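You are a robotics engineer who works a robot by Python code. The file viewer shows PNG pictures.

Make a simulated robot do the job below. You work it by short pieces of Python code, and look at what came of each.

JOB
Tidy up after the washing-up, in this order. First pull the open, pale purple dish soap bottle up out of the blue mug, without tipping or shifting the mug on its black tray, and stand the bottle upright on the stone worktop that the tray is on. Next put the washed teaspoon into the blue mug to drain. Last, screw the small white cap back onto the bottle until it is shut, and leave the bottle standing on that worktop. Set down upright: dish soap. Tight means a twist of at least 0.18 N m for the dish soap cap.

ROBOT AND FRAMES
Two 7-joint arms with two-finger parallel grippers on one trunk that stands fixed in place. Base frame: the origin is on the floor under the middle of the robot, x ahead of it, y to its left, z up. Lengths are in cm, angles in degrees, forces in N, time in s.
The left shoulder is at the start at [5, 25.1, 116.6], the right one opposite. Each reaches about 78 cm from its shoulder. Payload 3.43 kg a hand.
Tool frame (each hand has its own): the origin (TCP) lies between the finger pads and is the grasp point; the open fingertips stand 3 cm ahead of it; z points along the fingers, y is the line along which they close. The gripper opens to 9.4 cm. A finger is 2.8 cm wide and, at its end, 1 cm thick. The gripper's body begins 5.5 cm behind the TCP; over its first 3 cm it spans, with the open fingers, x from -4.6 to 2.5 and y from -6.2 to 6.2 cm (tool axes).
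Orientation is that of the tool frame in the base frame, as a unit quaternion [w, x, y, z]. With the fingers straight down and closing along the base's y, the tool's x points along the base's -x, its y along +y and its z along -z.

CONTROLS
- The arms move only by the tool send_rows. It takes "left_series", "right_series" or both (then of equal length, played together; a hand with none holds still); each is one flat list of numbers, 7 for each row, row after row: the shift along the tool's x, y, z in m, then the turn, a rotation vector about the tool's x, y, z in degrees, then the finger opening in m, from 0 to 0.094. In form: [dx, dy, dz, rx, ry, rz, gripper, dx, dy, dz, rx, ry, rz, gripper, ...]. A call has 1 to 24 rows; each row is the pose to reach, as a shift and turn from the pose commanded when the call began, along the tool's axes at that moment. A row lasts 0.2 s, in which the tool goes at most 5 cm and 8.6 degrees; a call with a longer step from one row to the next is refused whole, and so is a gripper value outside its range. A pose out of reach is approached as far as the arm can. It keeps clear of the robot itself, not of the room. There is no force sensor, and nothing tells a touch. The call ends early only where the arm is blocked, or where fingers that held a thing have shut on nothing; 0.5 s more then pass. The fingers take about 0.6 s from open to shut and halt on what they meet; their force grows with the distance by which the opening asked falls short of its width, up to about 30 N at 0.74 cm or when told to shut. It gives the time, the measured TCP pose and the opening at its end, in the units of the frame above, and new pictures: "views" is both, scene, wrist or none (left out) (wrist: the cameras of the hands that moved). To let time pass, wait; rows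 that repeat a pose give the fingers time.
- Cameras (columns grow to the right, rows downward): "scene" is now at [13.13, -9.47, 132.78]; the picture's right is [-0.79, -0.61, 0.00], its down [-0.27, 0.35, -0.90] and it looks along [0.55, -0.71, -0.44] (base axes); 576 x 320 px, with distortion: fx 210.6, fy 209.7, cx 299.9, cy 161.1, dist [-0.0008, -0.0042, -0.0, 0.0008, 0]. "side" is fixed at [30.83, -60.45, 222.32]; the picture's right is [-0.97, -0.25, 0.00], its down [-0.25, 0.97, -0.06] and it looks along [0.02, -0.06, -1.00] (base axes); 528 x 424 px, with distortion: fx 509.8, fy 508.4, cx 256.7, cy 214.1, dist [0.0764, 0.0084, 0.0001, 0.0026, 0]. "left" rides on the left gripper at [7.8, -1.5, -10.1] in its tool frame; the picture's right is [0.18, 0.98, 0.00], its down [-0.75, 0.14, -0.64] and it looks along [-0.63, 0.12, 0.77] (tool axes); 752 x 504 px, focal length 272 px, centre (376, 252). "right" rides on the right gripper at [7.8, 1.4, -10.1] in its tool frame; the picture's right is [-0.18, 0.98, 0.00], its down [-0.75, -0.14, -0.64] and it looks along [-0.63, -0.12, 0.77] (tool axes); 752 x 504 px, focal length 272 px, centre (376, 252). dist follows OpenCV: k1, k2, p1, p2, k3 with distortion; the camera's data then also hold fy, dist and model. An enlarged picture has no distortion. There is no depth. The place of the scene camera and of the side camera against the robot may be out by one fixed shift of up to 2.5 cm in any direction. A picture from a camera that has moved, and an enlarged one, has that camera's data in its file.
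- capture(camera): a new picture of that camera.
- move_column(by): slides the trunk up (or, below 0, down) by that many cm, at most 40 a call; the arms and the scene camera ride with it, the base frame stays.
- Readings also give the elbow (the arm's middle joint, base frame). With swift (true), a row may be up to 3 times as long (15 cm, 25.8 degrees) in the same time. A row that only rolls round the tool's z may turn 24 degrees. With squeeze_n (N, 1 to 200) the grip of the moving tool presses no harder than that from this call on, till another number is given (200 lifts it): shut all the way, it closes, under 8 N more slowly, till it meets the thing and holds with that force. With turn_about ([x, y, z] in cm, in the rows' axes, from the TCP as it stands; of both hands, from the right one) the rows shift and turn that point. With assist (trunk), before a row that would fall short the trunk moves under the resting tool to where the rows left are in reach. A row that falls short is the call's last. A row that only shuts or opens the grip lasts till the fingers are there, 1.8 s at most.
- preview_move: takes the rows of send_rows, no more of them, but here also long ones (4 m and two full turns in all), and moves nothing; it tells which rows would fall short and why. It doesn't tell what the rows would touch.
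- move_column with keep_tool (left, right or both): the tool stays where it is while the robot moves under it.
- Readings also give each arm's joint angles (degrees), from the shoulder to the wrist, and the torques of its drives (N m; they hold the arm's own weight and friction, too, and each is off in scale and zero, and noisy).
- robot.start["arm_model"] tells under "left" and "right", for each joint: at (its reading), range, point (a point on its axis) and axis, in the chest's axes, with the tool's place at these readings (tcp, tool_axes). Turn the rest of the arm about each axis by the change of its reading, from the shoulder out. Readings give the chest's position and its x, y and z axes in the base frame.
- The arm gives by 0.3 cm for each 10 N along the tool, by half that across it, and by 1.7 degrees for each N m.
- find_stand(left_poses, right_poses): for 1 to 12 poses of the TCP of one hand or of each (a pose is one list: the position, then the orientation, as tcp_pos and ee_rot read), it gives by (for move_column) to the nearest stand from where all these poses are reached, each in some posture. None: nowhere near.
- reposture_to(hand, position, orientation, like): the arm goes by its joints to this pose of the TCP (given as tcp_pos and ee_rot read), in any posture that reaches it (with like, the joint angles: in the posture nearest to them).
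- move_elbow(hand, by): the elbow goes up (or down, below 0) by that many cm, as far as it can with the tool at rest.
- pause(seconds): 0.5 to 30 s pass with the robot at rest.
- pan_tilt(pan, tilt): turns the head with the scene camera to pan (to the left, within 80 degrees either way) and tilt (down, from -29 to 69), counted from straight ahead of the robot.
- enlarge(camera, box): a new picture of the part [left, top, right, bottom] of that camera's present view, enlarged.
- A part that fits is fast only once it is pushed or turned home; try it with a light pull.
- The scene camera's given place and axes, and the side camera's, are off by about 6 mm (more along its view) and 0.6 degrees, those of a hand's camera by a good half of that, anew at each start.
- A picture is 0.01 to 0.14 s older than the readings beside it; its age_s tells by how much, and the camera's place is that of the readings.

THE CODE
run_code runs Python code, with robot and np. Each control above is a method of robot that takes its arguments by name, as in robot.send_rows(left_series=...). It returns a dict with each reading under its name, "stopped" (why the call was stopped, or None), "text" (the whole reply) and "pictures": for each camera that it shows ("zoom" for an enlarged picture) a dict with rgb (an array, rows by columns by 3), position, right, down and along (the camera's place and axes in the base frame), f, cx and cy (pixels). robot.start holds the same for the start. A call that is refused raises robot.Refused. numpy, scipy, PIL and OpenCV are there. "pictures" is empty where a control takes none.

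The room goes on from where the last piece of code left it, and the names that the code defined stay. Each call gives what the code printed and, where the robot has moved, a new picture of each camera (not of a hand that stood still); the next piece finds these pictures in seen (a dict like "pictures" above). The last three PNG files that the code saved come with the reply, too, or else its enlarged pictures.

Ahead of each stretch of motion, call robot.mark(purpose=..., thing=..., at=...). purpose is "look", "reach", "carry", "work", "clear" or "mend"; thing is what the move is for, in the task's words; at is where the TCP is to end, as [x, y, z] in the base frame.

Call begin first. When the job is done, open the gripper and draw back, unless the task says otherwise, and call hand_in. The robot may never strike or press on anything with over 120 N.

Request:
begin()

```text
The code runs in /workdir/runs/start0.
t: 0.0
left_tcp_pos: [27.63, -4.06, 130.53]
left_ee_rot: [0.001, 0.0, 1.0, 0.0]
left_opening: 9.41
left_joint angles: [130.2, -3.2, -68.5, 72.9, -53.1, 115.2, -87.5]
left_joint torques: [8.42, 3.73, 4.27, -2.7, 0.05, 0.0, -0.04]
left_elbow: [27.04, 21.74, 136.33]
right_tcp_pos: [26.95, -30.03, 125.56]
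right_ee_rot: [0.0, 0.0, 1.0, 0.0]
right_opening: 9.42
right_joint angles: [2.6, 128.6, 37.8, 112.3, -37.3, 103.9, -137.9]
right_joint torques: [4.31, 5.0, 3.96, -3.71, -0.05, 0.04, -0.08]
right_elbow: [5.81, -47.41, 136.08]
trunk travel left (down, up): [-38.1, 5.0]
chest position: [0.04, 0.04, 116.6]
chest axes: [[1.0, 0.0, 0.0], [0.0, 1.0, 0.0], [0.0, 0.0, 1.0]]
head pan, tilt: [-52.4, 26.1]
at 0 s; pictures: scene, right, left, side
```

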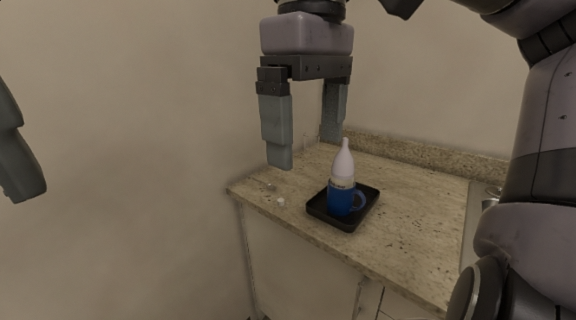

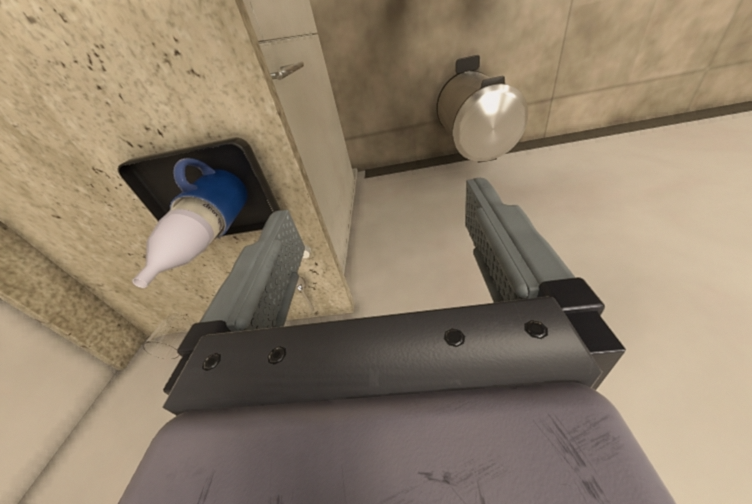

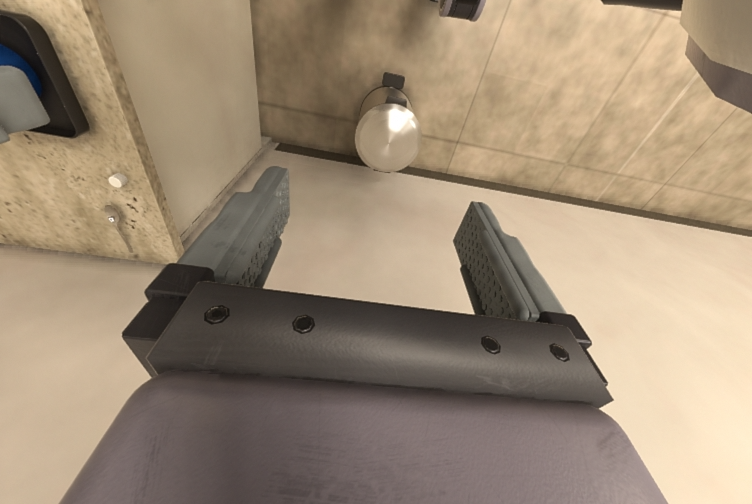

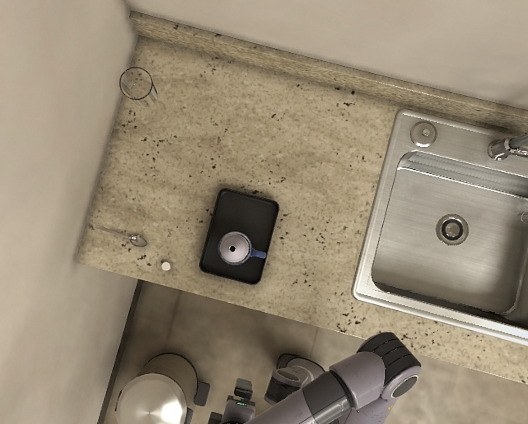

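```python
import numpy as np, json
from PIL import Image
s=robot.start
print(s.keys())
print(s['text'])
print(json.dumps(s['arm_model'],default=lambda o:np.array(o).tolist()))
for k,p in s['pictures'].items():
    print(k,{a:b for a,b in p.items() if a!='rgb'})
z1=robot.enlarge(camera='side',box=[70,190,200,290])
z2=robot.enlarge(camera='side',box=[185,180,305,300])
z3=robot.enlarge(camera='scene',box=[235,125,395,240])
for z in (z1,z2,z3): print({a:b for a,b in z['pictures']['zoom'].items() if a!='rgb'}, z['pictures']['zoom']['rgb'].shape)
```

```text
dict_keys(['stopped', 'text', 't', 'left_tcp_pos', 'left_ee_rot', 'left_opening', 'left_joint angles', 'left_joint torques', 'left_elbow', 'right_tcp_pos', 'right_ee_rot', 'right_opening', 'right_joint angles', 'right_joint torques', 'right_elbow', 'trunk travel left (down, up)', 'chest position', 'chest axes', 'head pan, tilt', 'pictures', 'arm_model'])
t: 0.0
left_tcp_pos: [27.63, -4.06, 130.53]
left_ee_rot: [0.001, 0.0, 1.0, 0.0]
left_opening: 9.41
left_joint angles: [130.2, -3.2, -68.5, 72.9, -53.1, 115.2, -87.5]
left_joint torques: [8.42, 3.73, 4.27, -2.7, 0.05, 0.0, -0.04]
left_elbow: [27.04, 21.74, 136.33]
right_tcp_pos: [26.95, -30.03, 125.56]
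right_ee_rot: [0.0, 0.0, 1.0, 0.0]
right_opening: 9.42
right_joint angles: [2.6, 128.6, 37.8, 112.3, -37.3, 103.9, -137.9]
right_joint torques: [4.31, 5.0, 3.96, -3.71, -0.05, 0.04, -0.08]
right_elbow: [5.81, -47.41, 136.08]
trunk travel left (down, up): [-38.1, 5.0]
chest position: [0.04, 0.04, 116.6]
chest axes: [[1.0, 0.0, 0.0], [0.0, 1.0, 0.0], [0.0, 0.0, 1.0]]
head pan, tilt: [-52.4, 26.1]
{"left": {"at": [130.19, -3.23, -68.51, 72.85, -53.14, 115.16, -87.52], "range": [[-66.0, 170.0], [-23.0, 147.0], [-147.0, 147.0], [2.0, 144.0], [-164.0, 164.0], [-115.0, 115.0], [-172.0, 172.0]], "point": [[5.0, 18.67, 0.0], [5.0, 25.11, 0.0], [11.81, 24.61, 5.75], [27.15, 21.58, 19.67], [28.4, 13.68, 24.67], [27.64, -4.03, 32.99], [27.64, -4.03, 27.49]], "axis": [[0.0, -1.0, 0.0], [-0.6453, 0.0, 0.7639], [-0.7627, 0.0564, -0.6443], [0.5847, -0.3657, -0.7242], [0.0393, 0.9044, -0.425], [0.9991, -0.0433, 0.0002], [-0.0002, -0.0002, 1.0]], "slides": [false, false, false, false, false, false, false], "tcp": [27.64, -4.02, 13.99], "tool_axes": [[-1.0, 0.0001, -0.0002], [0.0, 1.0, 0.0002], [0.0002, 0.0002, -1.0]]}, "right": {"at": [2.65, 128.61, 37.8, 112.3, -37.3, 103.87, -137.93], "range": [[-66.0, 170.0], [-23.0, 147.0], [-147.0, 147.0], [2.0, 144.0], [-164.0, 164.0], [-115.0, 115.0], [-172.0, 172.0]], "point": [[5.0, -18.67, 0.0], [5.0, -25.11, 0.0], [4.74, -32.09, 5.57], [5.68, -47.6, 19.58], [12.85, -42.76, 23.34], [26.96, -30.03, 28.03], [26.96, -30.03, 22.53]], "axis": [[0.0, -1.0, 0.0], [-0.9989, 0.0, -0.0462], [-0.0288, -0.7814, 0.6234], [-0.6407, 0.4931, 0.5885], [0.7208, 0.6503, 0.2398], [-0.6699, 0.7424, 0.0002], [0.0, 0.0003, -1.0]], "slides": [false, false, false, false, false, false, false], "tcp": [26.97, -30.02, 9.03], "tool_axes": [[-1.0, 0.0001, 0.0], [0.0001, 1.0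, 0.0003], [0.0, 0.0003, -1.0]]}}
scene {'position': array([ 13.13,  -9.47, 132.78]), 'right': array([-0.7924, -0.61  ,  0.    ]), 'down': array([-0.2686,  0.3489, -0.8979]), 'along': array([ 0.5477, -0.7114, -0.4403]), 'f': 210.6, 'cx': 299.9, 'cy': 161.1, 'fy': 209.7, 'dist': array([-0.0008, -0.0042, -0.    ,  0.0008,  0.    ]), 'model': 'radial', 'age_s': 0.026}
right {'position': array([ 19.09, -28.54, 135.68]), 'right': array([ 0.184 ,  0.9829, -0.0017]), 'down': array([ 0.7536, -0.1399,  0.6423]), 'along': array([ 0.631 , -0.1196, -0.7665]), 'f': 271.8, 'cx': 376.0, 'cy': 252.0, 'age_s': 0.039}
left {'position': array([ 19.91,  -5.46, 140.55]), 'right': array([-0.1848,  0.9828,  0.0014]), 'down': array([0.7532, 0.1407, 0.6426]), 'along': array([ 0.6313,  0.1197, -0.7663]), 'f': 271.8, 'cx': 376.0, 'cy': 252.0, 'age_s': 0.041}
side {'position': array([ 30.83, -60.45, 222.32]), 'right': array([-0.9675, -0.253 ,  0.    ]), 'down': array([-0.2526,  0.9657, -0.0607]), 'along': array([ 0.0154, -0.0587, -0.9982]), 'f': 509.8, 'cx': 256.7, 'cy': 214.1, 'fy': 508.4, 'dist': array([0.0764, 0.0084, 0.0001, 0.0026, 0.    ]), 'model': 'radial', 'age_s': 0.11}
{'position': array([ 30.83, -60.45, 222.32]), 'right': array([-0.9675, -0.253 ,  0.    ]), 'down': array([-0.2526,  0.9657, -0.0607]), 'along': array([ 0.0154, -0.0587, -0.9982]), 'f': 2092.5, 'cx': 760.5, 'cy': 106.1, 'age_s': 0.11} (425, 528, 3)
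{'position': array([ 30.83, -60.45, 222.32]), 'right': array([-0.9675, -0.253 ,  0.    ]), 'down': array([-0.2526,  0.9657, -0.0607]), 'along': array([ 0.0154, -0.0587, -0.9982]), 'f': 1802.9, 'cx': 305.4, 'cy': 120.8, 'age_s': 0.11} (425, 528, 3)
{'position': array([ 13.13,  -9.47, 132.78]), 'right': array([-0.7924, -0.61  ,  0.    ]), 'down': array([-0.2686,  0.3489, -0.8979]), 'along': array([ 0.5477, -0.7114, -0.4403]), 'f': 583.2, 'cx': 246.3, 'cy': 100.3, 'age_s': 0.026} (320, 576, 3)
at 0 s; pictures: 002_zoom.png, 003_zoom.png, 004_zoom.png
```

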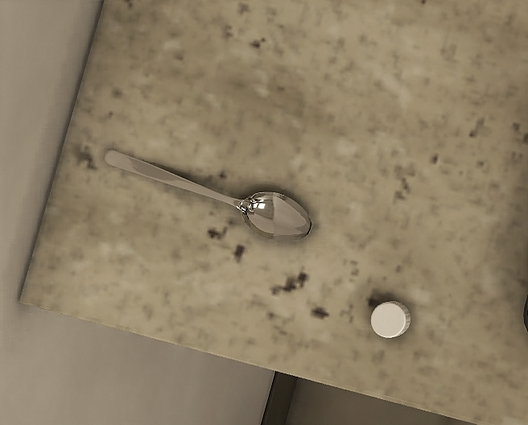

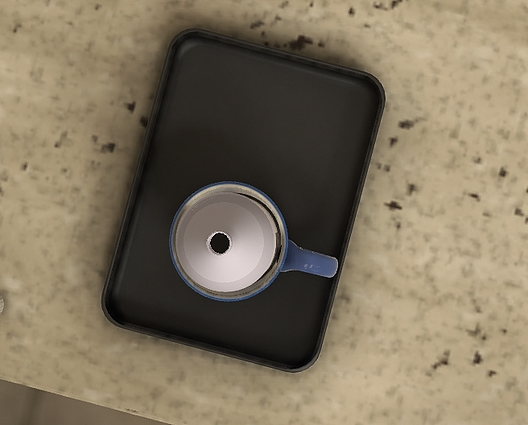

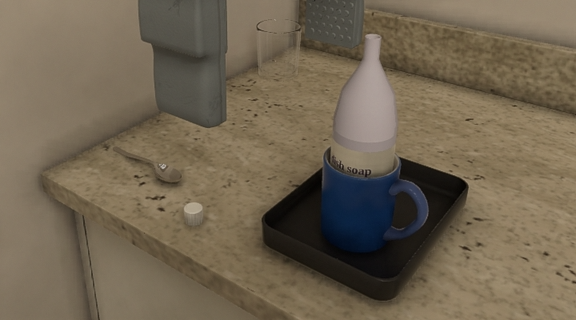

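```python
import cv2
from scipy.spatial.transform import Rotation as R
P0=dict(s['pictures'])
Z={'s_sp':z1['pictures']['zoom'],'s_b':z2['pictures']['zoom'],'sc':z3['pictures']['zoom']}
def ray(p,u,v):
    fy=p.get('fy',p['f'])
    if 'dist' in p and p['dist'] is not None:
        K=np.array([[p['f'],0,p['cx']],[0,fy,p['cy']],[0,0,1]])
        x,y=cv2.undistortPoints(np.array([[[u,v]]],float),K,np.array(p['dist'],float))[0,0]
    else:
        x,y=(u-p['cx'])/p['f'],(v-p['cy'])/fy
    d=x*np.array(p['right'])+y*np.array(p['down'])+np.array(p['along'])
    return np.array(p['position'],float),d/np.linalg.norm(d)
def proj(p,X):
    d=np.array(X,float)-p['position']
    c=np.stack([d@p['right'],d@p['down'],d@p['along']],-1)
    x,y=c[...,0]/c[...,2],c[...,1]/c[...,2]
    if 'dist' in p and p['dist'] is not None:
        k1,k2,p1,p2,k3=p['dist']; r2=x*x+y*y; k=1+k1*r2+k2*r2**2+k3*r2**3
        x,y=x*k+2*p1*x*y+p2*(r2+2*x*x), y*k+p1*(r2+2*y*y)+2*p2*x*y
    return np.stack([p['f']*x+p['cx'],p.get('fy',p['f'])*y+p['cy']],-1)
def tri(obs):
    A=np.zeros((3,3));b=np.zeros(3);rs=[]
    for p,u,v in obs:
        o,d=ray(p,u,v);M=np.eye(3)-np.outer(d,d);A+=M;b+=M@o;rs.append((o,M))
    X=np.linalg.solve(A,b)
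    return X.round(2),[round(float(np.linalg.norm(M@(X-o))),2) for o,M in rs]
def onz(p,u,v,z):
    o,d=ray(p,u,v);return (o+d*(z-o[2])/d[2]).round(2)
def zoom(cam,box):
    z=robot.enlarge(camera=cam,box=box)['pictures']['zoom'];return z
Z['r_b']=zoom('right',[105,130,345,300])
Z['l_sp']=zoom('left',[50,155,200,275])
Z['r_sp']=zoom('right',[265,230,385,330])
```

```text
at 0 s; pictures: 005_zoom.png, 006_zoom.png, 007_zoom.png
```

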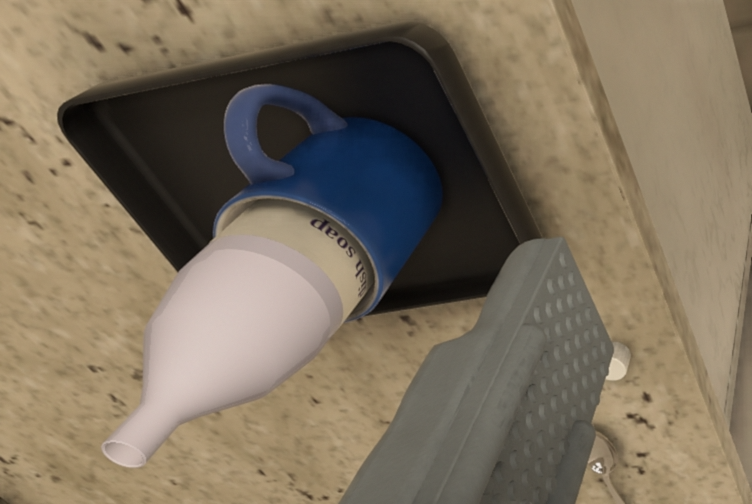

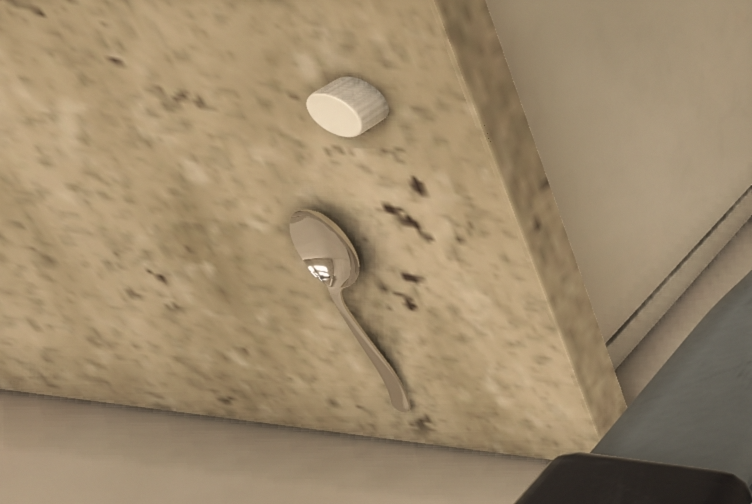

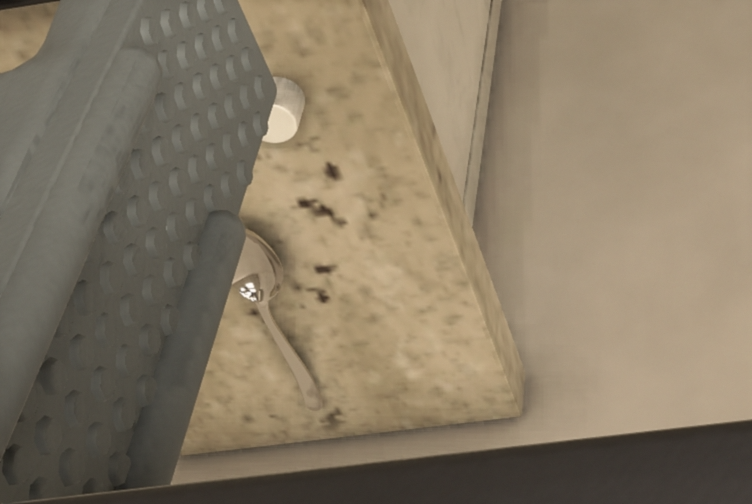

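```python
F={'A':dict(s_sp=(319,313),l_sp=(418,186),r_sp=(333,171)),
'B':dict(s_sp=(239,252),l_sp=(410,278),r_sp=(323,269)),
'C':dict(s_sp=(215,233),l_sp=(410,303),r_sp=(323,296)),
'hend':dict(s_sp=(105,157),l_sp=(405,410),r_sp=(316,408),sc=(116,149)),
'cap':dict(s_sp=(388,320),l_sp=(333,114),sc=(193,207)),
'btop':dict(s_b=(219,243),r_b=(124,454),sc=(373,37)),
'corner':dict(s_sp=(20,301),r_sp=(520,416),sc=(43,173)),
'tip':dict(s_sp=(312,228),l_sp=(297,210),sc=(181,179)),
}
for k,f in F.items():
    print(k,'all',tri([(Z[c],*uv) for c,uv in f.items()]))
    h=[(Z[c],*uv) for c,uv in f.items() if c[0] in 'lr']
    if len(h)>1: print('   hands',tri(h))
    h=[(Z[c],*uv) for c,uv in f.items() if c[0] in 's']
    if len(h)>1: print('   fixed',tri(h))
```

```text
A all (array([ 56.16, -48.76,  91.33]), [0.08, 0.37, 0.36])
   hands (array([ 56.37, -48.99,  91.03]), [0.36, 0.36])
B all (array([ 62.  , -51.17,  91.35]), [0.09, 0.37, 0.36])
   hands (array([ 62.32, -51.48,  90.95]), [0.35, 0.35])
C all (array([ 63.82, -51.87,  91.22]), [0.04, 0.38, 0.38])
   hands (array([ 64.  , -52.03,  91.03]), [0.38, 0.38])
hend all (array([ 71.85, -54.91,  90.74]), [0.27, 0.1, 0.8, 0.85])
   hands (array([ 72.14, -55.19,  90.97]), [0.38, 0.38])
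   fixed (array([ 71.97, -54.83,  89.85]), [0.32, 0.32])
cap all (array([ 51.66, -49.53,  92.29]), [0.15, 0.35, 0.31])
   fixed (array([ 51.79, -49.45,  91.92]), [0.06, 0.06])
btop all (array([ 35.76, -58.47, 114.2 ]), [0.13, 0.55, 0.48])
   fixed (array([ 35.63, -58.42, 113.74]), [0.04, 0.04])
corner all (array([ 74.68, -44.81,  90.61]), [0.2, 0.73, 0.69])
   fixed (array([ 74.75, -44.7 ,  89.91]), [0.24, 0.24])
tip all (array([ 57.81, -53.85,  91.54]), [0.24, 0.49, 0.47])
   fixed (array([ 57.97, -53.76,  90.99]), [0.17, 0.17])
at 0 s; pictures: none, as the robot has not moved
```

```python
Z['sc_top']=zoom('scene',[305,130,385,180])
Z['sc_mug']=zoom('scene',[295,170,395,236])
Z['s_b2']=zoom('side',[195,215,280,285])
for k in ('sc_top','sc_mug','s_b2'):
    im=Image.fromarray(Z[k]['rgb']); im.resize((im.width*2,im.height*2),Image.LANCZOS).save(k+'.png')
    print(k,Z[k]['f'],Z[k]['cx'],Z[k]['cy'])
```

```text
sc_top 1341.6 0.8 198.9
sc_mug 1016.7 70.5 -43.2
s_b2 3090.7 380.4 -5.5
at 0 s; pictures: sc_top.png, sc_mug.png, s_b2.png
```

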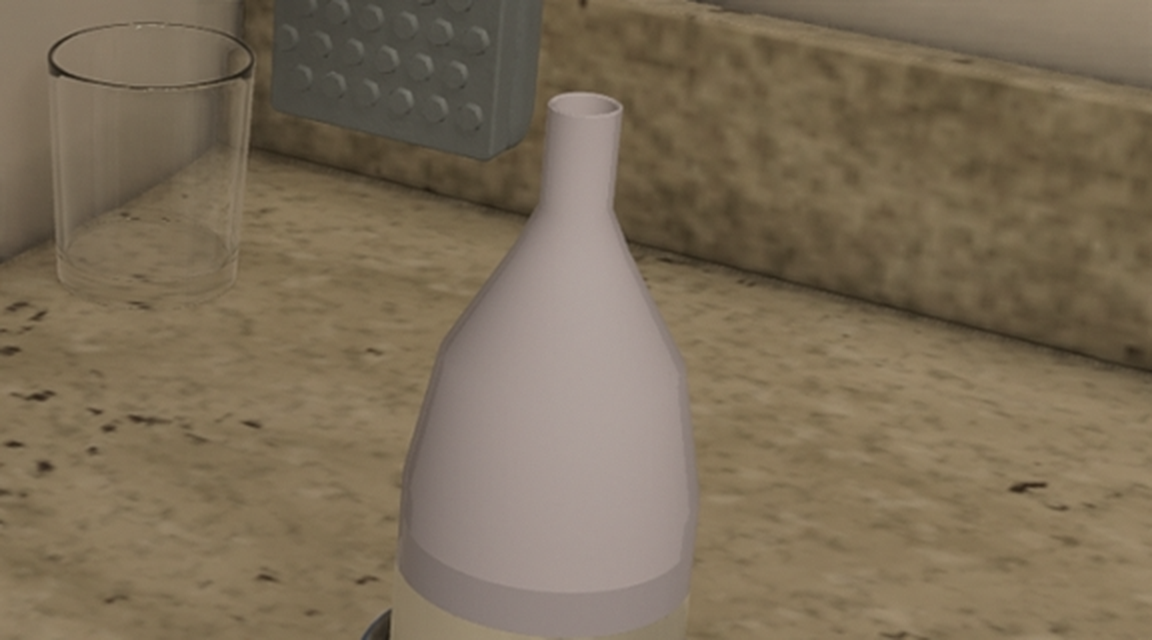

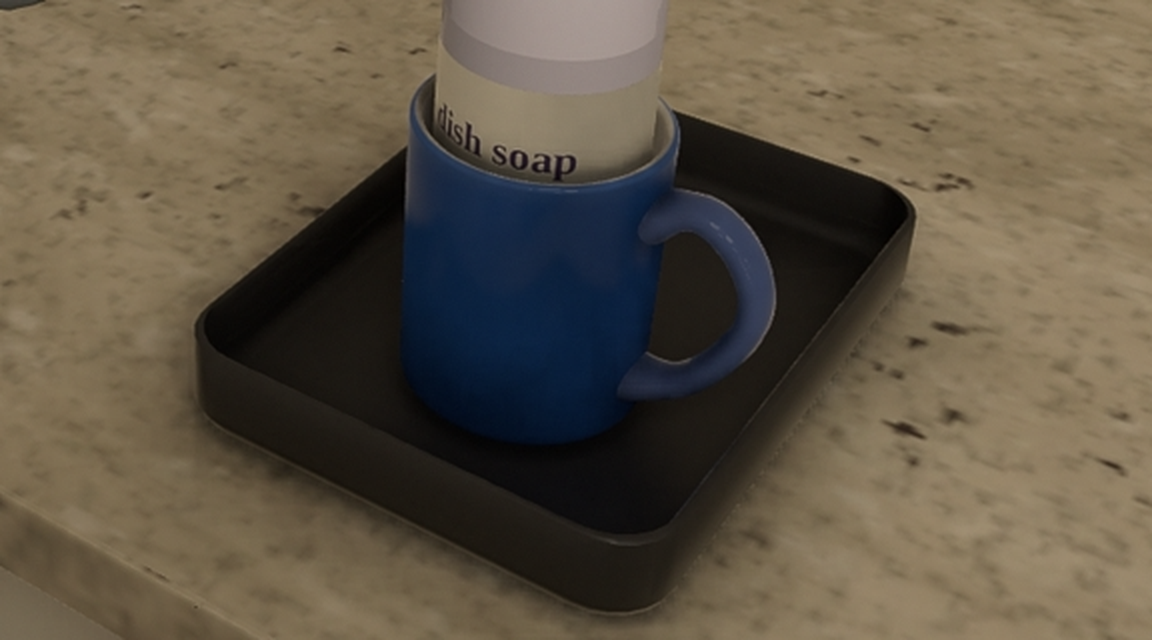

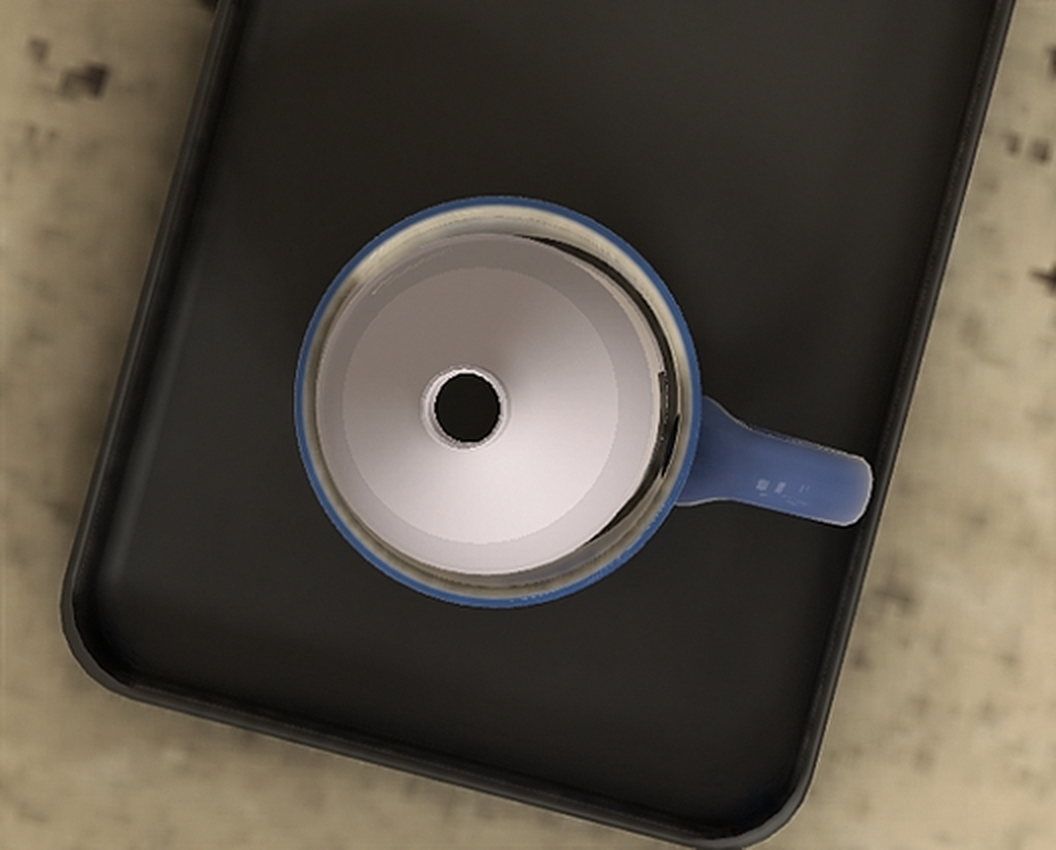

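```python
from scipy.spatial.transform import Slerp
from scipy.interpolate import PchipInterpolator
def q2R(q): return R.from_quat([q[1],q[2],q[3],q[0]])
def R2q(r): x=r.as_quat(); return [x[3],x[0],x[1],x[2]]
def ori(az,tilt=0):
    # tool x azimuth az; fingers lean by tilt toward that azimuth
    a,t=np.radians([az,tilt]); h=np.array([np.cos(a),np.sin(a),0]); up=np.array([0,0,1.])
    x=h*np.cos(t)+up*np.sin(t); z=h*np.sin(t)-up*np.cos(t)
    return R.from_matrix(np.stack([x,np.cross(z,x),z],1))
C={'p':np.array(s['right_tcp_pos'],float),'R':q2R(s['right_ee_rot']),'g':9.4}
LOG=[]
def rows_of(poses):
    out=[]
    for p,r,g in poses:
        out+=list(C['R'].inv().apply(np.array(p)-C['p'])/100)+list((C['R'].inv()*r).as_rotvec(degrees=True))+[float(np.clip(g/100,0,0.094))]
    return [float(v) for v in out]
def show(r):
    print('t',r['t'],'stop',r['stopped'],'tcp',r['right_tcp_pos'],'open',r['right_opening'])
    print('  err',(np.array(r['right_tcp_pos'])-C['p']).round(2),'rot err',(C['R'].inv()*q2R(r['right_ee_rot'])).as_rotvec(degrees=True).round(2))
    print('  q',r['right_joint angles'],'tau',r['right_joint torques'],'elbow',r['right_elbow'],'chest',r['chest position'])
def send(poses,**kw):
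    r=robot.send_rows(right_series=rows_of(poses),**kw)
    C['p'],C['R'],C['g']=np.array(poses[-1][0],float),poses[-1][1],poses[-1][2]
    LOG.append(r); show(r)
    if r['stopped']: print(r['text'])
    return r
def ease(n,a=0.3):
    t=np.linspace(0,1,2001); v=np.minimum(1,np.minimum(t,1-t)/a); v=0.5-0.5*np.cos(np.pi*v)*1.0; v=0.15+v
    c=np.concatenate([[0],np.cumsum((v[1:]+v[:-1])/2)]); c/=c[-1]
    return np.interp(np.arange(1,n+1)/n,t,c)
def path(way,vmax=4.0,wmax=8.0,nmin=2):
    # way: list of (p,R,g); smooth curve through them from the commanded pose
    W=[(C['p'],C['R'],C['g'])]+[(np.array(p,float),r,g) for p,r,g in way]
    d=[max(np.linalg.norm(b[0]-a[0])/vmax,np.degrees((a[1].inv()*b[1]).magnitude())/wmax,1e-3) for a,b in zip(W,W[1:])]
    u=np.concatenate([[0],np.cumsum(d)]); T=u[-1]; u/=T
    fp=PchipInterpolator(u,np.array([w[0] for w in W])); fr=Slerp(u,R.concatenate([w[1] for w in W])); 
    n=max(nmin,int(np.ceil(T)))
    while True:
        e=np.clip(ease(n),0,1)
        ps=[(fp(x),fr(x),float(np.interp(x,u,[w[2] for w in W]))) for x in e]
        al=[W[0]]+ps
        if all(np.linalg.norm(b[0]-a[0])<=vmax+1e-6 and np.degrees((a[1].inv()*b[1]).magnitude())<=wmax+1e-6 for a,b in zip(al,al[1:])): return ps
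        n+=1
AM=s['arm_model']['right']
def fk(q,chest=(0.04,0.04,116.6)):
    pts=np.array(AM['point'],float); ax=np.array(AM['axis'],float); tcp=np.array(AM['tcp'],float); ta=np.array(AM['tool_axes'],float)
    for i in range(7):
        r=R.from_rotvec(ax[i]*np.radians(q[i]-AM['at'][i])); o=pts[i].copy()
        if i<6: pts[i+1:]=r.apply(pts[i+1:]-o)+o; ax[i+1:]=r.apply(ax[i+1:])
        tcp=r.apply(tcp-o)+o; ta=r.apply(ta)
    return pts+chest,ax,tcp+chest,ta
ps=path([([35.9,-58.6,119.8],ori(90),4.5)])
print(len(ps)); print(robot.preview_move(right_series=rows_of(ps))['text'])
print(robot.find_stand(left_poses=[[15,-49,100]+R2q(ori(-90,90))])['text'])
print(robot.find_stand(right_poses=[[62,-54.3,93.8]+R2q(ori(0,32)),[51.7,-49.5,94.3]+R2q(ori(45)),[16,-68,116]+R2q(ori(100)),[35.8,-58.5,127]+R2q(ori(90))])['text'])
zz=zoom('side',[180,320,440,424])
```

```text
16
every row is in reach
by: None
by: 0.0
at 0 s; pictures: scene, side, 014_zoom.png
```

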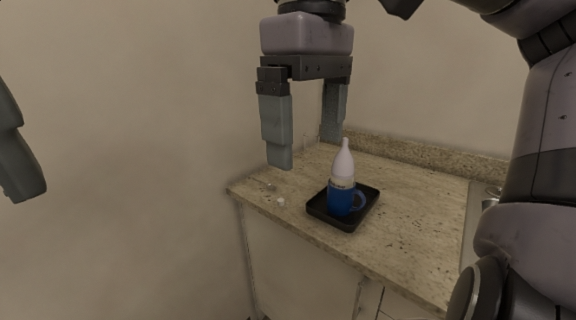

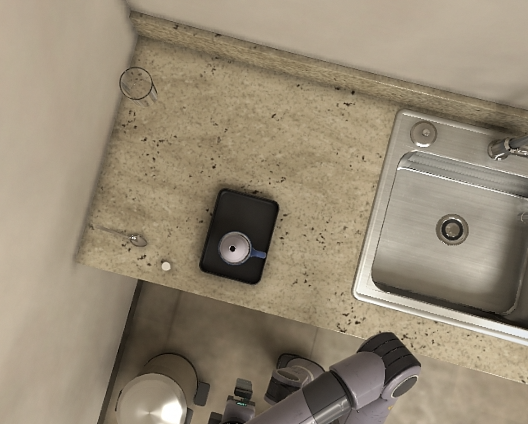

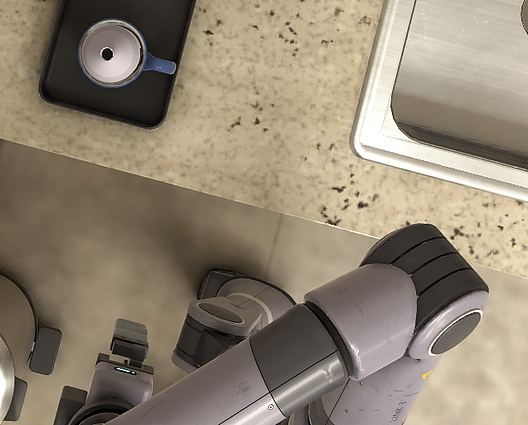

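```python
HV=[]  # hand views with poses, for calibration
def keep(r,pics,name): HV.append(dict(name=name,p=np.array(r['right_tcp_pos'],float),R=q2R(r['right_ee_rot']),pics=pics))
keep(s,[zoom('right',[0,0,280,188]),zoom('right',[0,150,360,390])],'start')
Z['side_wt']=zoom('side',[70,60,370,340])
Z['r_top0']=zoom('right',[100,245,200,312])
robot.mark(purpose='reach',thing='dish soap bottle',at=[35.9,-58.6,115.2])
r=send(ps,views='both')
```

```text
t 3.7 stop None tcp [36.06, -58.66, 119.95] open 4.62
  err [ 0.16 -0.06  0.15] rot err [ 0.16 -0.   -0.16]
  q [-7.7, 125.3, 4.1, 67.6, -55.7, 98.7, -106.2] tau [7.07, 9.67, 4.84, -2.46, -0.13, 0.13, -0.13] elbow [9.41, -49.27, 133.49] chest [0.04, 0.04, 116.58]
at 4 s; pictures: scene, right, side, 017_zoom.png, 018_zoom.png, 019_zoom.png
```

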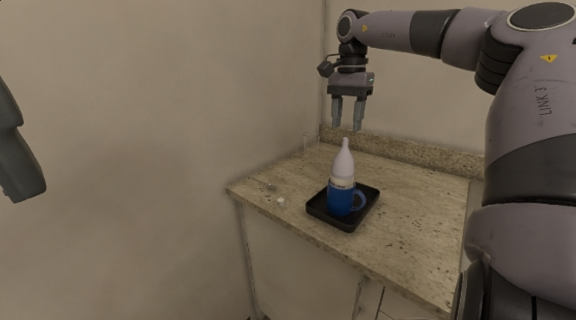

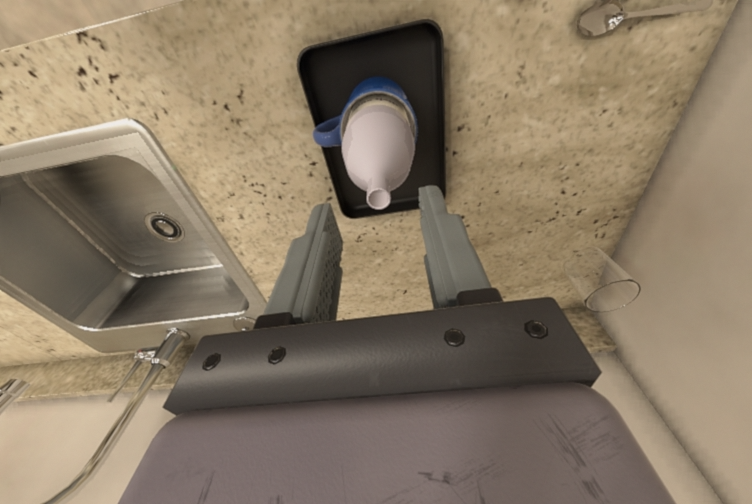

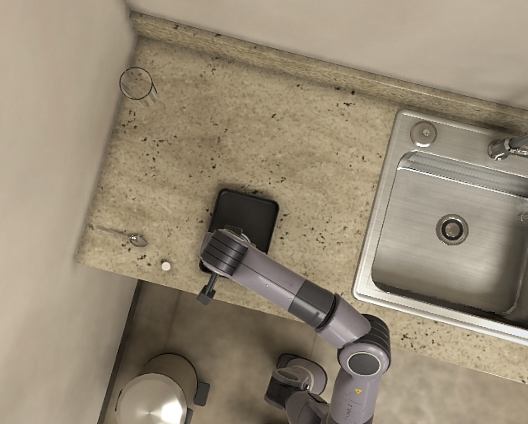

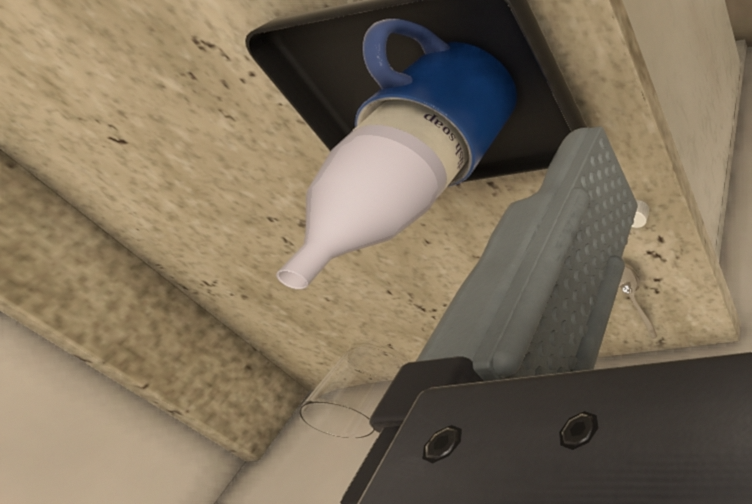

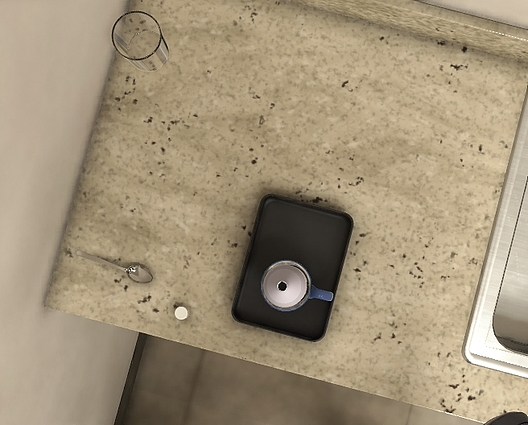

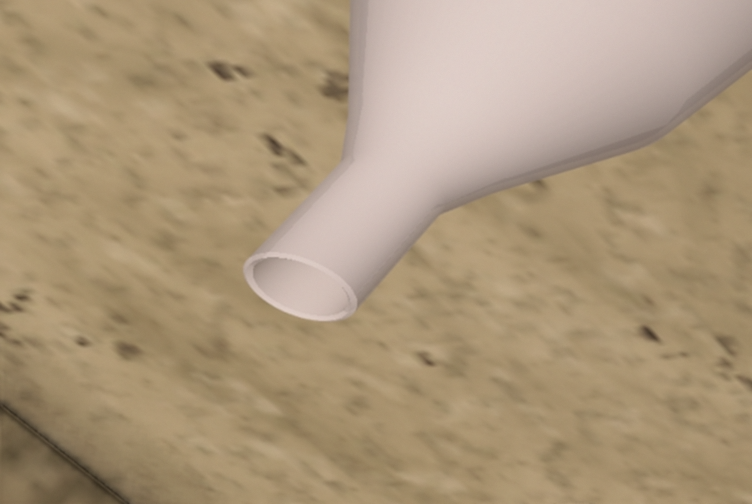

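```python
keep(r,[zoom('right',[0,0,300,200]),zoom('right',[440,0,752,210]),zoom('right',[440,120,700,295])],'above_b')
Z['r_sp1']=zoom('right',[565,0,725,70])
Z['r_top1']=zoom('right',[300,160,450,260])
Z['sc_h1']=zoom('scene',[305,95,395,155])
Z['r_mug1']=zoom('right',[280,60,480,215])
for k in ('r_top1','sc_h1','r_sp1'):
    im=Image.fromarray(Z[k]['rgb']); 
    if k=='sc_h1': im=im.resize((im.width*2,im.height*2),Image.LANCZOS)
    im.save(k+'.png')
    print(k,{a:b for a,b in Z[k].items() if a!='rgb'})
print(robot.capture(camera='right')['text'])
```

```text
r_top1 {'position': array([ 37.44, -50.91, 129.95]), 'right': array([ 0.9835, -0.181 , -0.0011]), 'down': array([-0.138 , -0.7534,  0.6428]), 'along': array([-0.1171, -0.6321, -0.766 ]), 'f': 1362.8, 'cx': 381.0, 'cy': 462.6, 'age_s': 0.021}
sc_h1 {'position': array([ 13.13,  -9.48, 132.76]), 'right': array([-0.7924, -0.61  ,  0.    ]), 'down': array([-0.2686,  0.3489, -0.8979]), 'along': array([ 0.5477, -0.7114, -0.4403]), 'f': 1119.3, 'cx': 21.8, 'cy': 352.6, 'age_s': 0.042}
r_sp1 {'position': array([ 37.44, -50.91, 129.95]), 'right': array([ 0.9835, -0.181 , -0.0011]), 'down': array([-0.138 , -0.7534,  0.6428]), 'along': array([-0.1171, -0.6321, -0.766 ]), 'f': 1277.6, 'cx': -888.3, 'cy': 1184.4, 'age_s': 0.021}
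taken
at 4 s; pictures: r_top1.png, sc_h1.png, r_sp1.png
```

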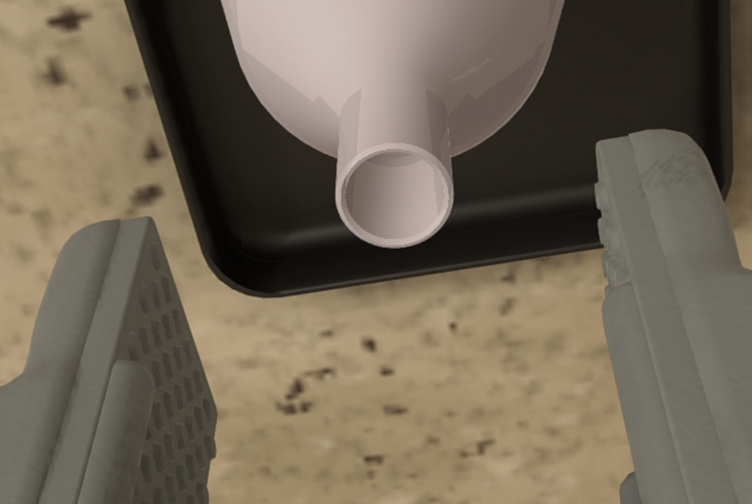

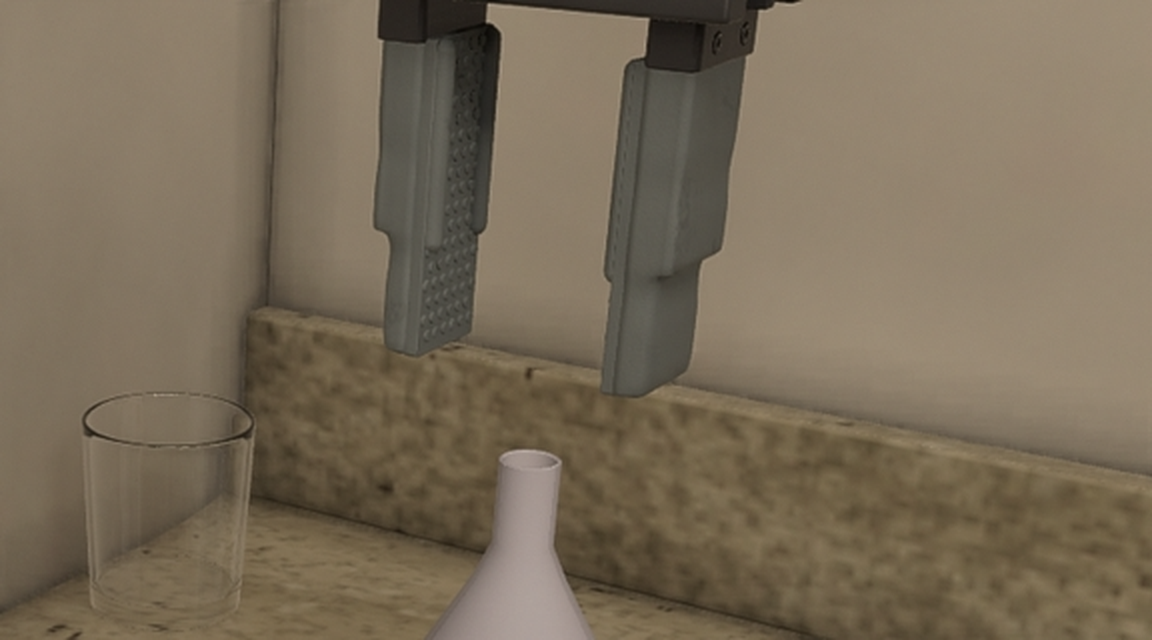

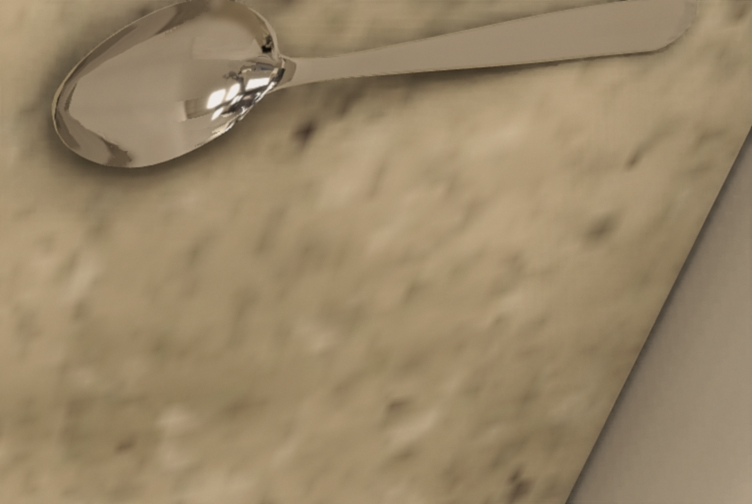

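```python
from scipy.optimize import least_squares
def rect(p,z=91,x0=0,x1=78,y0=-102,y1=-44,res=0.1):
    xs=np.arange(x0,x1,res); ys=np.arange(y0,y1,res); X,Y=np.meshgrid(xs,ys)
    Pw=np.stack([X,Y,np.full_like(X,z)],-1); uv=proj(p,Pw).astype(np.float32)
    g=cv2.cvtColor(p['rgb'],cv2.COLOR_RGB2GRAY).astype(np.float32)
    im=cv2.remap(g,uv[...,0],uv[...,1],cv2.INTER_LINEAR)
    ok=(uv[...,0]>1)&(uv[...,1]>1)&(uv[...,0]<g.shape[1]-2)&(uv[...,1]<g.shape[0]-2)&((Pw-p['position'])@p['along']>1)
    im=np.log(im+10); im=cv2.GaussianBlur(im,(0,0),1.3)-cv2.GaussianBlur(im,(0,0),7)
    return im,ok,xs,ys
def match(pa,pb,h=22,sr=18,thr=0.72):
    a,oa,xs,ys=rect(pa); b,ob,_,_=rect(pb); out=[]
    for i in range(h+sr,a.shape[0]-h-sr,30):
        for j in range(h+sr,a.shape[1]-h-sr,30):
            x,y=xs[j],ys[i]
            if 23<x<48 and -77<y<-47 or x<7 or x>72 or y<-97 or (x>54 and -59<y<-50) : continue
            if not(oa[i-h:i+h+1,j-h:j+h+1].all() and ob[i-h-8:i+h+9,j-h-8:j+h+9].all()): continue
            m=cv2.matchTemplate(b[i-h-sr:i+h+sr+1,j-h-sr:j+h+sr+1],a[i-h:i+h+1,j-h:j+h+1],cv2.TM_CCOEFF_NORMED)
            _,mx,_,(u,v)=cv2.minMaxLoc(m)
            if mx<thr or min(u,v)==0 or max(u,v)==2*sr: continue
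            du=0.5*(m[v,u-1]-m[v,u+1])/(m[v,u-1]-2*mx+m[v,u+1]); dv=0.5*(m[v-1,u]-m[v+1,u])/(m[v-1,u]-2*mx+m[v+1,u])
            out.append((proj(pa,[x,y,91]),proj(pb,[x+(u+du-sr)*.1,y+(v+dv-sr)*.1,91])))
    return out
def corr(p,d):
    B=np.stack([p['right'],p['down'],p['along']],1); B2=B@R.from_rotvec(np.radians(d[3:6])).as_matrix()
    q=dict(p); q['position']=p['position']+B@d[:3]; q['right'],q['down'],q['along']=B2.T
    return q
def onzv(p,uv,z):
    d=((uv[:,0]-p['cx'])/p['f'])[:,None]*p['right']+((uv[:,1]-p['cy'])/p['f'])[:,None]*p['down']+p['along']
    return p['position']+d*((z-p['position'][2])/d[:,2])[:,None]
M=[]
def addmatches(k):
    for p in HV[k]['pics']:
        m=match(Z['side_wt'],p); print(HV[k]['name'],len(m))
        if len(m)>2: M.append((k,p,np.array([a for a,b in m]),np.array([b for a,b in m])))
addmatches(0);addmatches(1)
h1=HV[1]
def T(h,v): return h['p']+h['R'].apply(v)
def res(x):
    dr,ds,dc,zt,bt,fx,fz=x[:6],x[6:12],x[12:18],x[18],x[19:22],x[22],x[23]
    pe=x[24:].reshape(-1,6)
    out=[dr[:3]/0.3,dr[3:]/0.35,ds[:3]/1.2,ds[3:]/0.6,dc[:3]/1.2,dc[3:]/0.6,[(fx-1.35)/0.08,(fz-3)/0.06],(pe/np.array([.05,.05,.05,.1,.1,.1])).ravel()]
    sd=corr(Z['side_wt'],ds)
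    for k,p,a,b in M:
        e=(onzv(sd,a,zt)-onzv(corr(p,dr+pe[k]),b,zt))[:,:2].ravel()/0.05
        out.append(np.sign(e)*np.sqrt(4*np.log1p(e*e/4)))
    out.append((proj(corr(Z['r_top0'],dr+pe[0]),bt)-[300.5,286])/1.5)
    out.append((proj(corr(Z['r_top1'],dr+pe[1]),bt)-[394,194])/1.5)
    out.append((proj(corr(Z['s_b2'],ds),bt)-[231,203.5])/1.0)
    out.append((proj(corr(Z['sc_h1'],dc),bt)-[264.8,229.8])/0.7)
    out.append((proj(corr(Z['r_top1'],dr),T(h1,[fx,-2.31,fz]))-[150,217])/3)
    out.append((proj(corr(Z['r_top1'],dr),T(h1,[fx,2.31,fz]))-[596,141])/3)
    for v,uv in (([fx,2.31,fz],(416,355)),([-fx,2.31,fz],(471,338)),([fx,-2.31,fz],(601,393))):
        out.append((proj(corr(Z['sc_h1'],dc),T(h1,v))-(np.array(uv)-.5)/2)/1.2)
    return np.concatenate(out)
x0=np.r_[np.zeros(18),91,35.8,-58.5,114,1.35,3,np.zeros(6*len(HV))]
sol=least_squares(res,x0); X=sol.x; sd=np.sqrt(np.diag(np.linalg.inv(sol.jac.T@sol.jac)))
np.set_printoptions(suppress=True,linewidth=160)
print(X.round(2));print(sd.round(2));print(sol.fun[-18:].round(1),np.std(sol.fun))
```

```text
start 36
start 64
above_b 29
above_b 47
above_b 58
[ -0.07  -0.33  -0.08  -0.     0.02  -0.07  -0.23  -0.8    0.34  -0.11   0.04  -0.05  -0.09  -0.52   0.68   0.36   0.18   0.13  90.97  35.98 -58.99 114.33
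   1.3    2.99  -0.04   0.06  -0.03  -0.     0.03   0.03  -0.01  -0.01  -0.02  -0.05  -0.08  -0.05]
[0.04 0.06 0.09 0.07 0.13 0.13 0.23 0.26 0.29 0.12 0.1  0.16 0.53 0.48 0.71 0.48 0.5  0.51 0.13 0.05 0.08 0.09 0.05 0.06 0.05 0.04 0.05 0.07 0.07 0.07 0.04
 0.04 0.04 0.07 0.07 0.07]
[-0.3  0.7 -0.4 -0.2 -0.5 -0.3 -0.   0.9  2.4 -0.9 -1.8  0.2  1.7  0.9 -0.2 -2.2 -1.4 -0.4] 0.2991587168118427
at 4 s; pictures: none, as the robot has not moved
```

```python
DR,DS,DC=X[:6].copy(),X[6:12].copy(),X[12:18].copy(); BT=X[19:22].copy()
def onaxis(p,u,v,xy):
    o,d=ray(p,u,v); t=(np.array(xy)-o[:2])@d[:2]/(d[:2]@d[:2]); Q=o+t*d
    return round(Q[2],2),round(np.linalg.norm(Q[:2]-xy),2)
for uv in ((345,158),(440,213),(660,140)): print(onaxis(corr(Z['r_top0'],DR),*uv,BT[:2]))
for uv in ((494,541),(554,548),(499,460),(561,462)): print(onaxis(corr(Z['sc_h1'],DC),uv[0]/2-.25,uv[1]/2-.25,BT[:2]))
# mug rim
for z in (100,100.5,101): print(onz(corr(Z['s_b2'],DS),498/2,402/2,z))
MG=onz(corr(Z['s_b2'],DS),498/2,402/2,100.5)
for uv in ((411,112),(680,128),(402,345),(632,402)): print(onaxis(corr(Z['sc_mug'],DC),uv[0]/2,uv[1]/2,MG[:2]))
print('bottle body centre',onz(corr(Z['s_b2'],DS),489/2,405/2,104), onz(corr(Z['s_b2'],DS),481/2,405/2,108.7))
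print('tray',[onz(corr(Z['s_b'],DS),*uv,93.3) for uv in ((135,170),(355,230),(280,48),(210,352))])
print('sink',onz(corr(P0['side'],DS),376,200,91))
```

```text
(np.float64(112.04), np.float64(0.75))
(np.float64(112.11), np.float64(0.73))
(np.float64(108.97), np.float64(2.55))
(np.float64(112.17), np.float64(0.69))
(np.float64(112.11), np.float64(0.79))
(np.float64(114.31), np.float64(0.76))
(np.float64(114.38), np.float64(0.74))
[ 35.93 -58.97 100.  ]
[ 35.91 -58.98 100.5 ]
[ 35.9  -58.99 101.  ]
(np.float64(100.71), np.float64(3.92))
(np.float64(101.23), np.float64(3.98))
(np.float64(91.98), np.float64(3.71))
(np.float64(91.0), np.float64(3.64))
bottle body centre [ 35.93 -58.94 104.  ] [ 35.89 -59.   108.7 ]
tray [array([ 43.97, -62.06,  93.3 ]), array([ 27.69, -61.9 ,  93.3 ]), array([ 36.18, -73.14,  93.3 ]), array([ 35.47, -50.93,  93.3 ])]
sink [  4.46 -79.96  91.  ]
at 4 s; pictures: none, as the robot has not moved
```

```python
OFF=np.array([0.12,-0.04,0.12])
robot.mark(purpose='reach',thing='dish soap bottle',at=[35.96,-58.98,115.35])
ps=path([(np.array([35.96,-58.98,115.35])-OFF,ori(90),2.8)],vmax=2.0)
r=send(ps,views='wrist')
Z['r_top2']=zoom('right',[300,180,450,280])
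print(proj(corr(Z['r_top2'],DR),BT))
Z['sc_h2']=zoom('scene',[305,110,395,170])
```

```text
t 4.9 stop None tcp [35.87, -59.0, 115.29] open 2.83
  err [ 0.03 -0.06  0.06] rot err [ 0.16 -0.16 -0.16]
  q [-5.2, 120.8, 0.4, 74.3, -59.1, 93.3, -103.5] tau [6.87, 10.27, 5.5, -2.41, -0.07, 0.01, -0.04] elbow [8.17, -50.68, 131.83] chest [0.03, 0.03, 116.58]
[404.3647273  299.70507763]
at 5 s; pictures: scene, right, side, 031_zoom.png, 032_zoom.png
```

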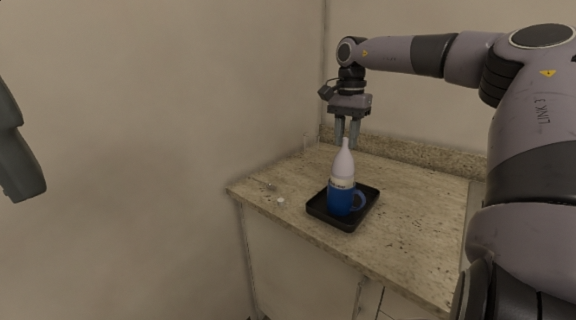

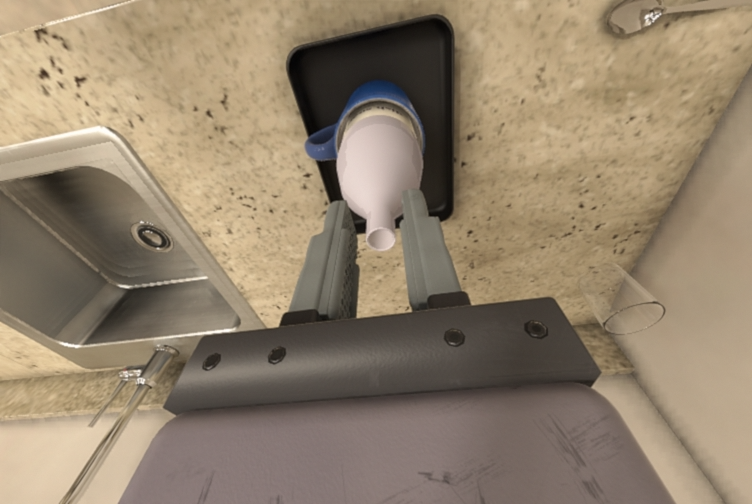

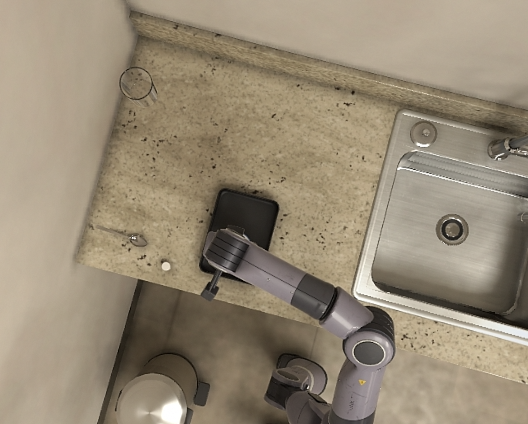

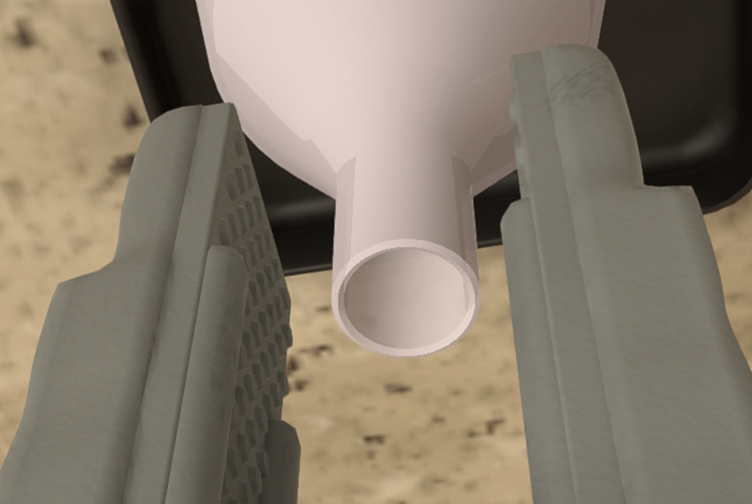

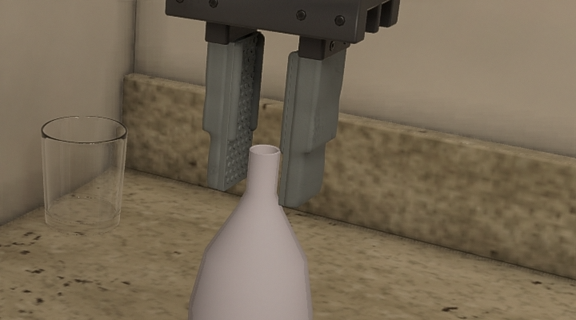

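```python
keep(r,[zoom('right',[0,0,300,200]),zoom('right',[450,0,752,210])],'at_b')
Z['sc_mug0']=zoom('scene',[295,170,395,236])
r=send([(C['p']+[0.08,0,0],ori(90),2.2),(C['p']+[0.08,0,0],ori(90),0)],squeeze_n=28)
ZG=r['right_tcp_pos'][2]
if 1.0<r['right_opening']<1.8:
    robot.mark(purpose='work',thing='dish soap bottle',at=[35.96,-58.98,126.5])
    r=send(path([(C['p']+[0,0,3],ori(90),0)],vmax=1.0),views='wrist')
Z['sc_mug1']=zoom('scene',[295,170,395,236])
Z['r_m3']=zoom('right',[280,60,500,260])
```

```text
t 6.0 stop None tcp [35.94, -58.85, 115.25] open 1.44
  err [0.02 0.09 0.02] rot err [ 0.    0.   -0.16]
  q [-5.4, 120.8, 0.6, 74.2, -59.1, 93.3, -103.5] tau [6.11, 10.77, 5.66, -2.71, -0.03, 0.05, -0.01] elbow [8.17, -50.68, 131.83] chest [0.04, 0.04, 116.58]
t 7.2 stop None tcp [35.77, -59.01, 118.45] open 1.45
  err [-0.15 -0.07  0.22] rot err [ 0.16  0.   -0.16]
  q [-6.4, 123.6, 2.9, 70.0, -57.1, 97.1, -105.4] tau [8.29, 11.62, 6.28, -3.19, -0.04, 0.03, -0.05] elbow [9.01, -49.74, 132.74] chest [0.06, 0.01, 116.58]
at 7 s; pictures: scene, right, side, 036_zoom.png, 039_zoom.png, 040_zoom.png
```

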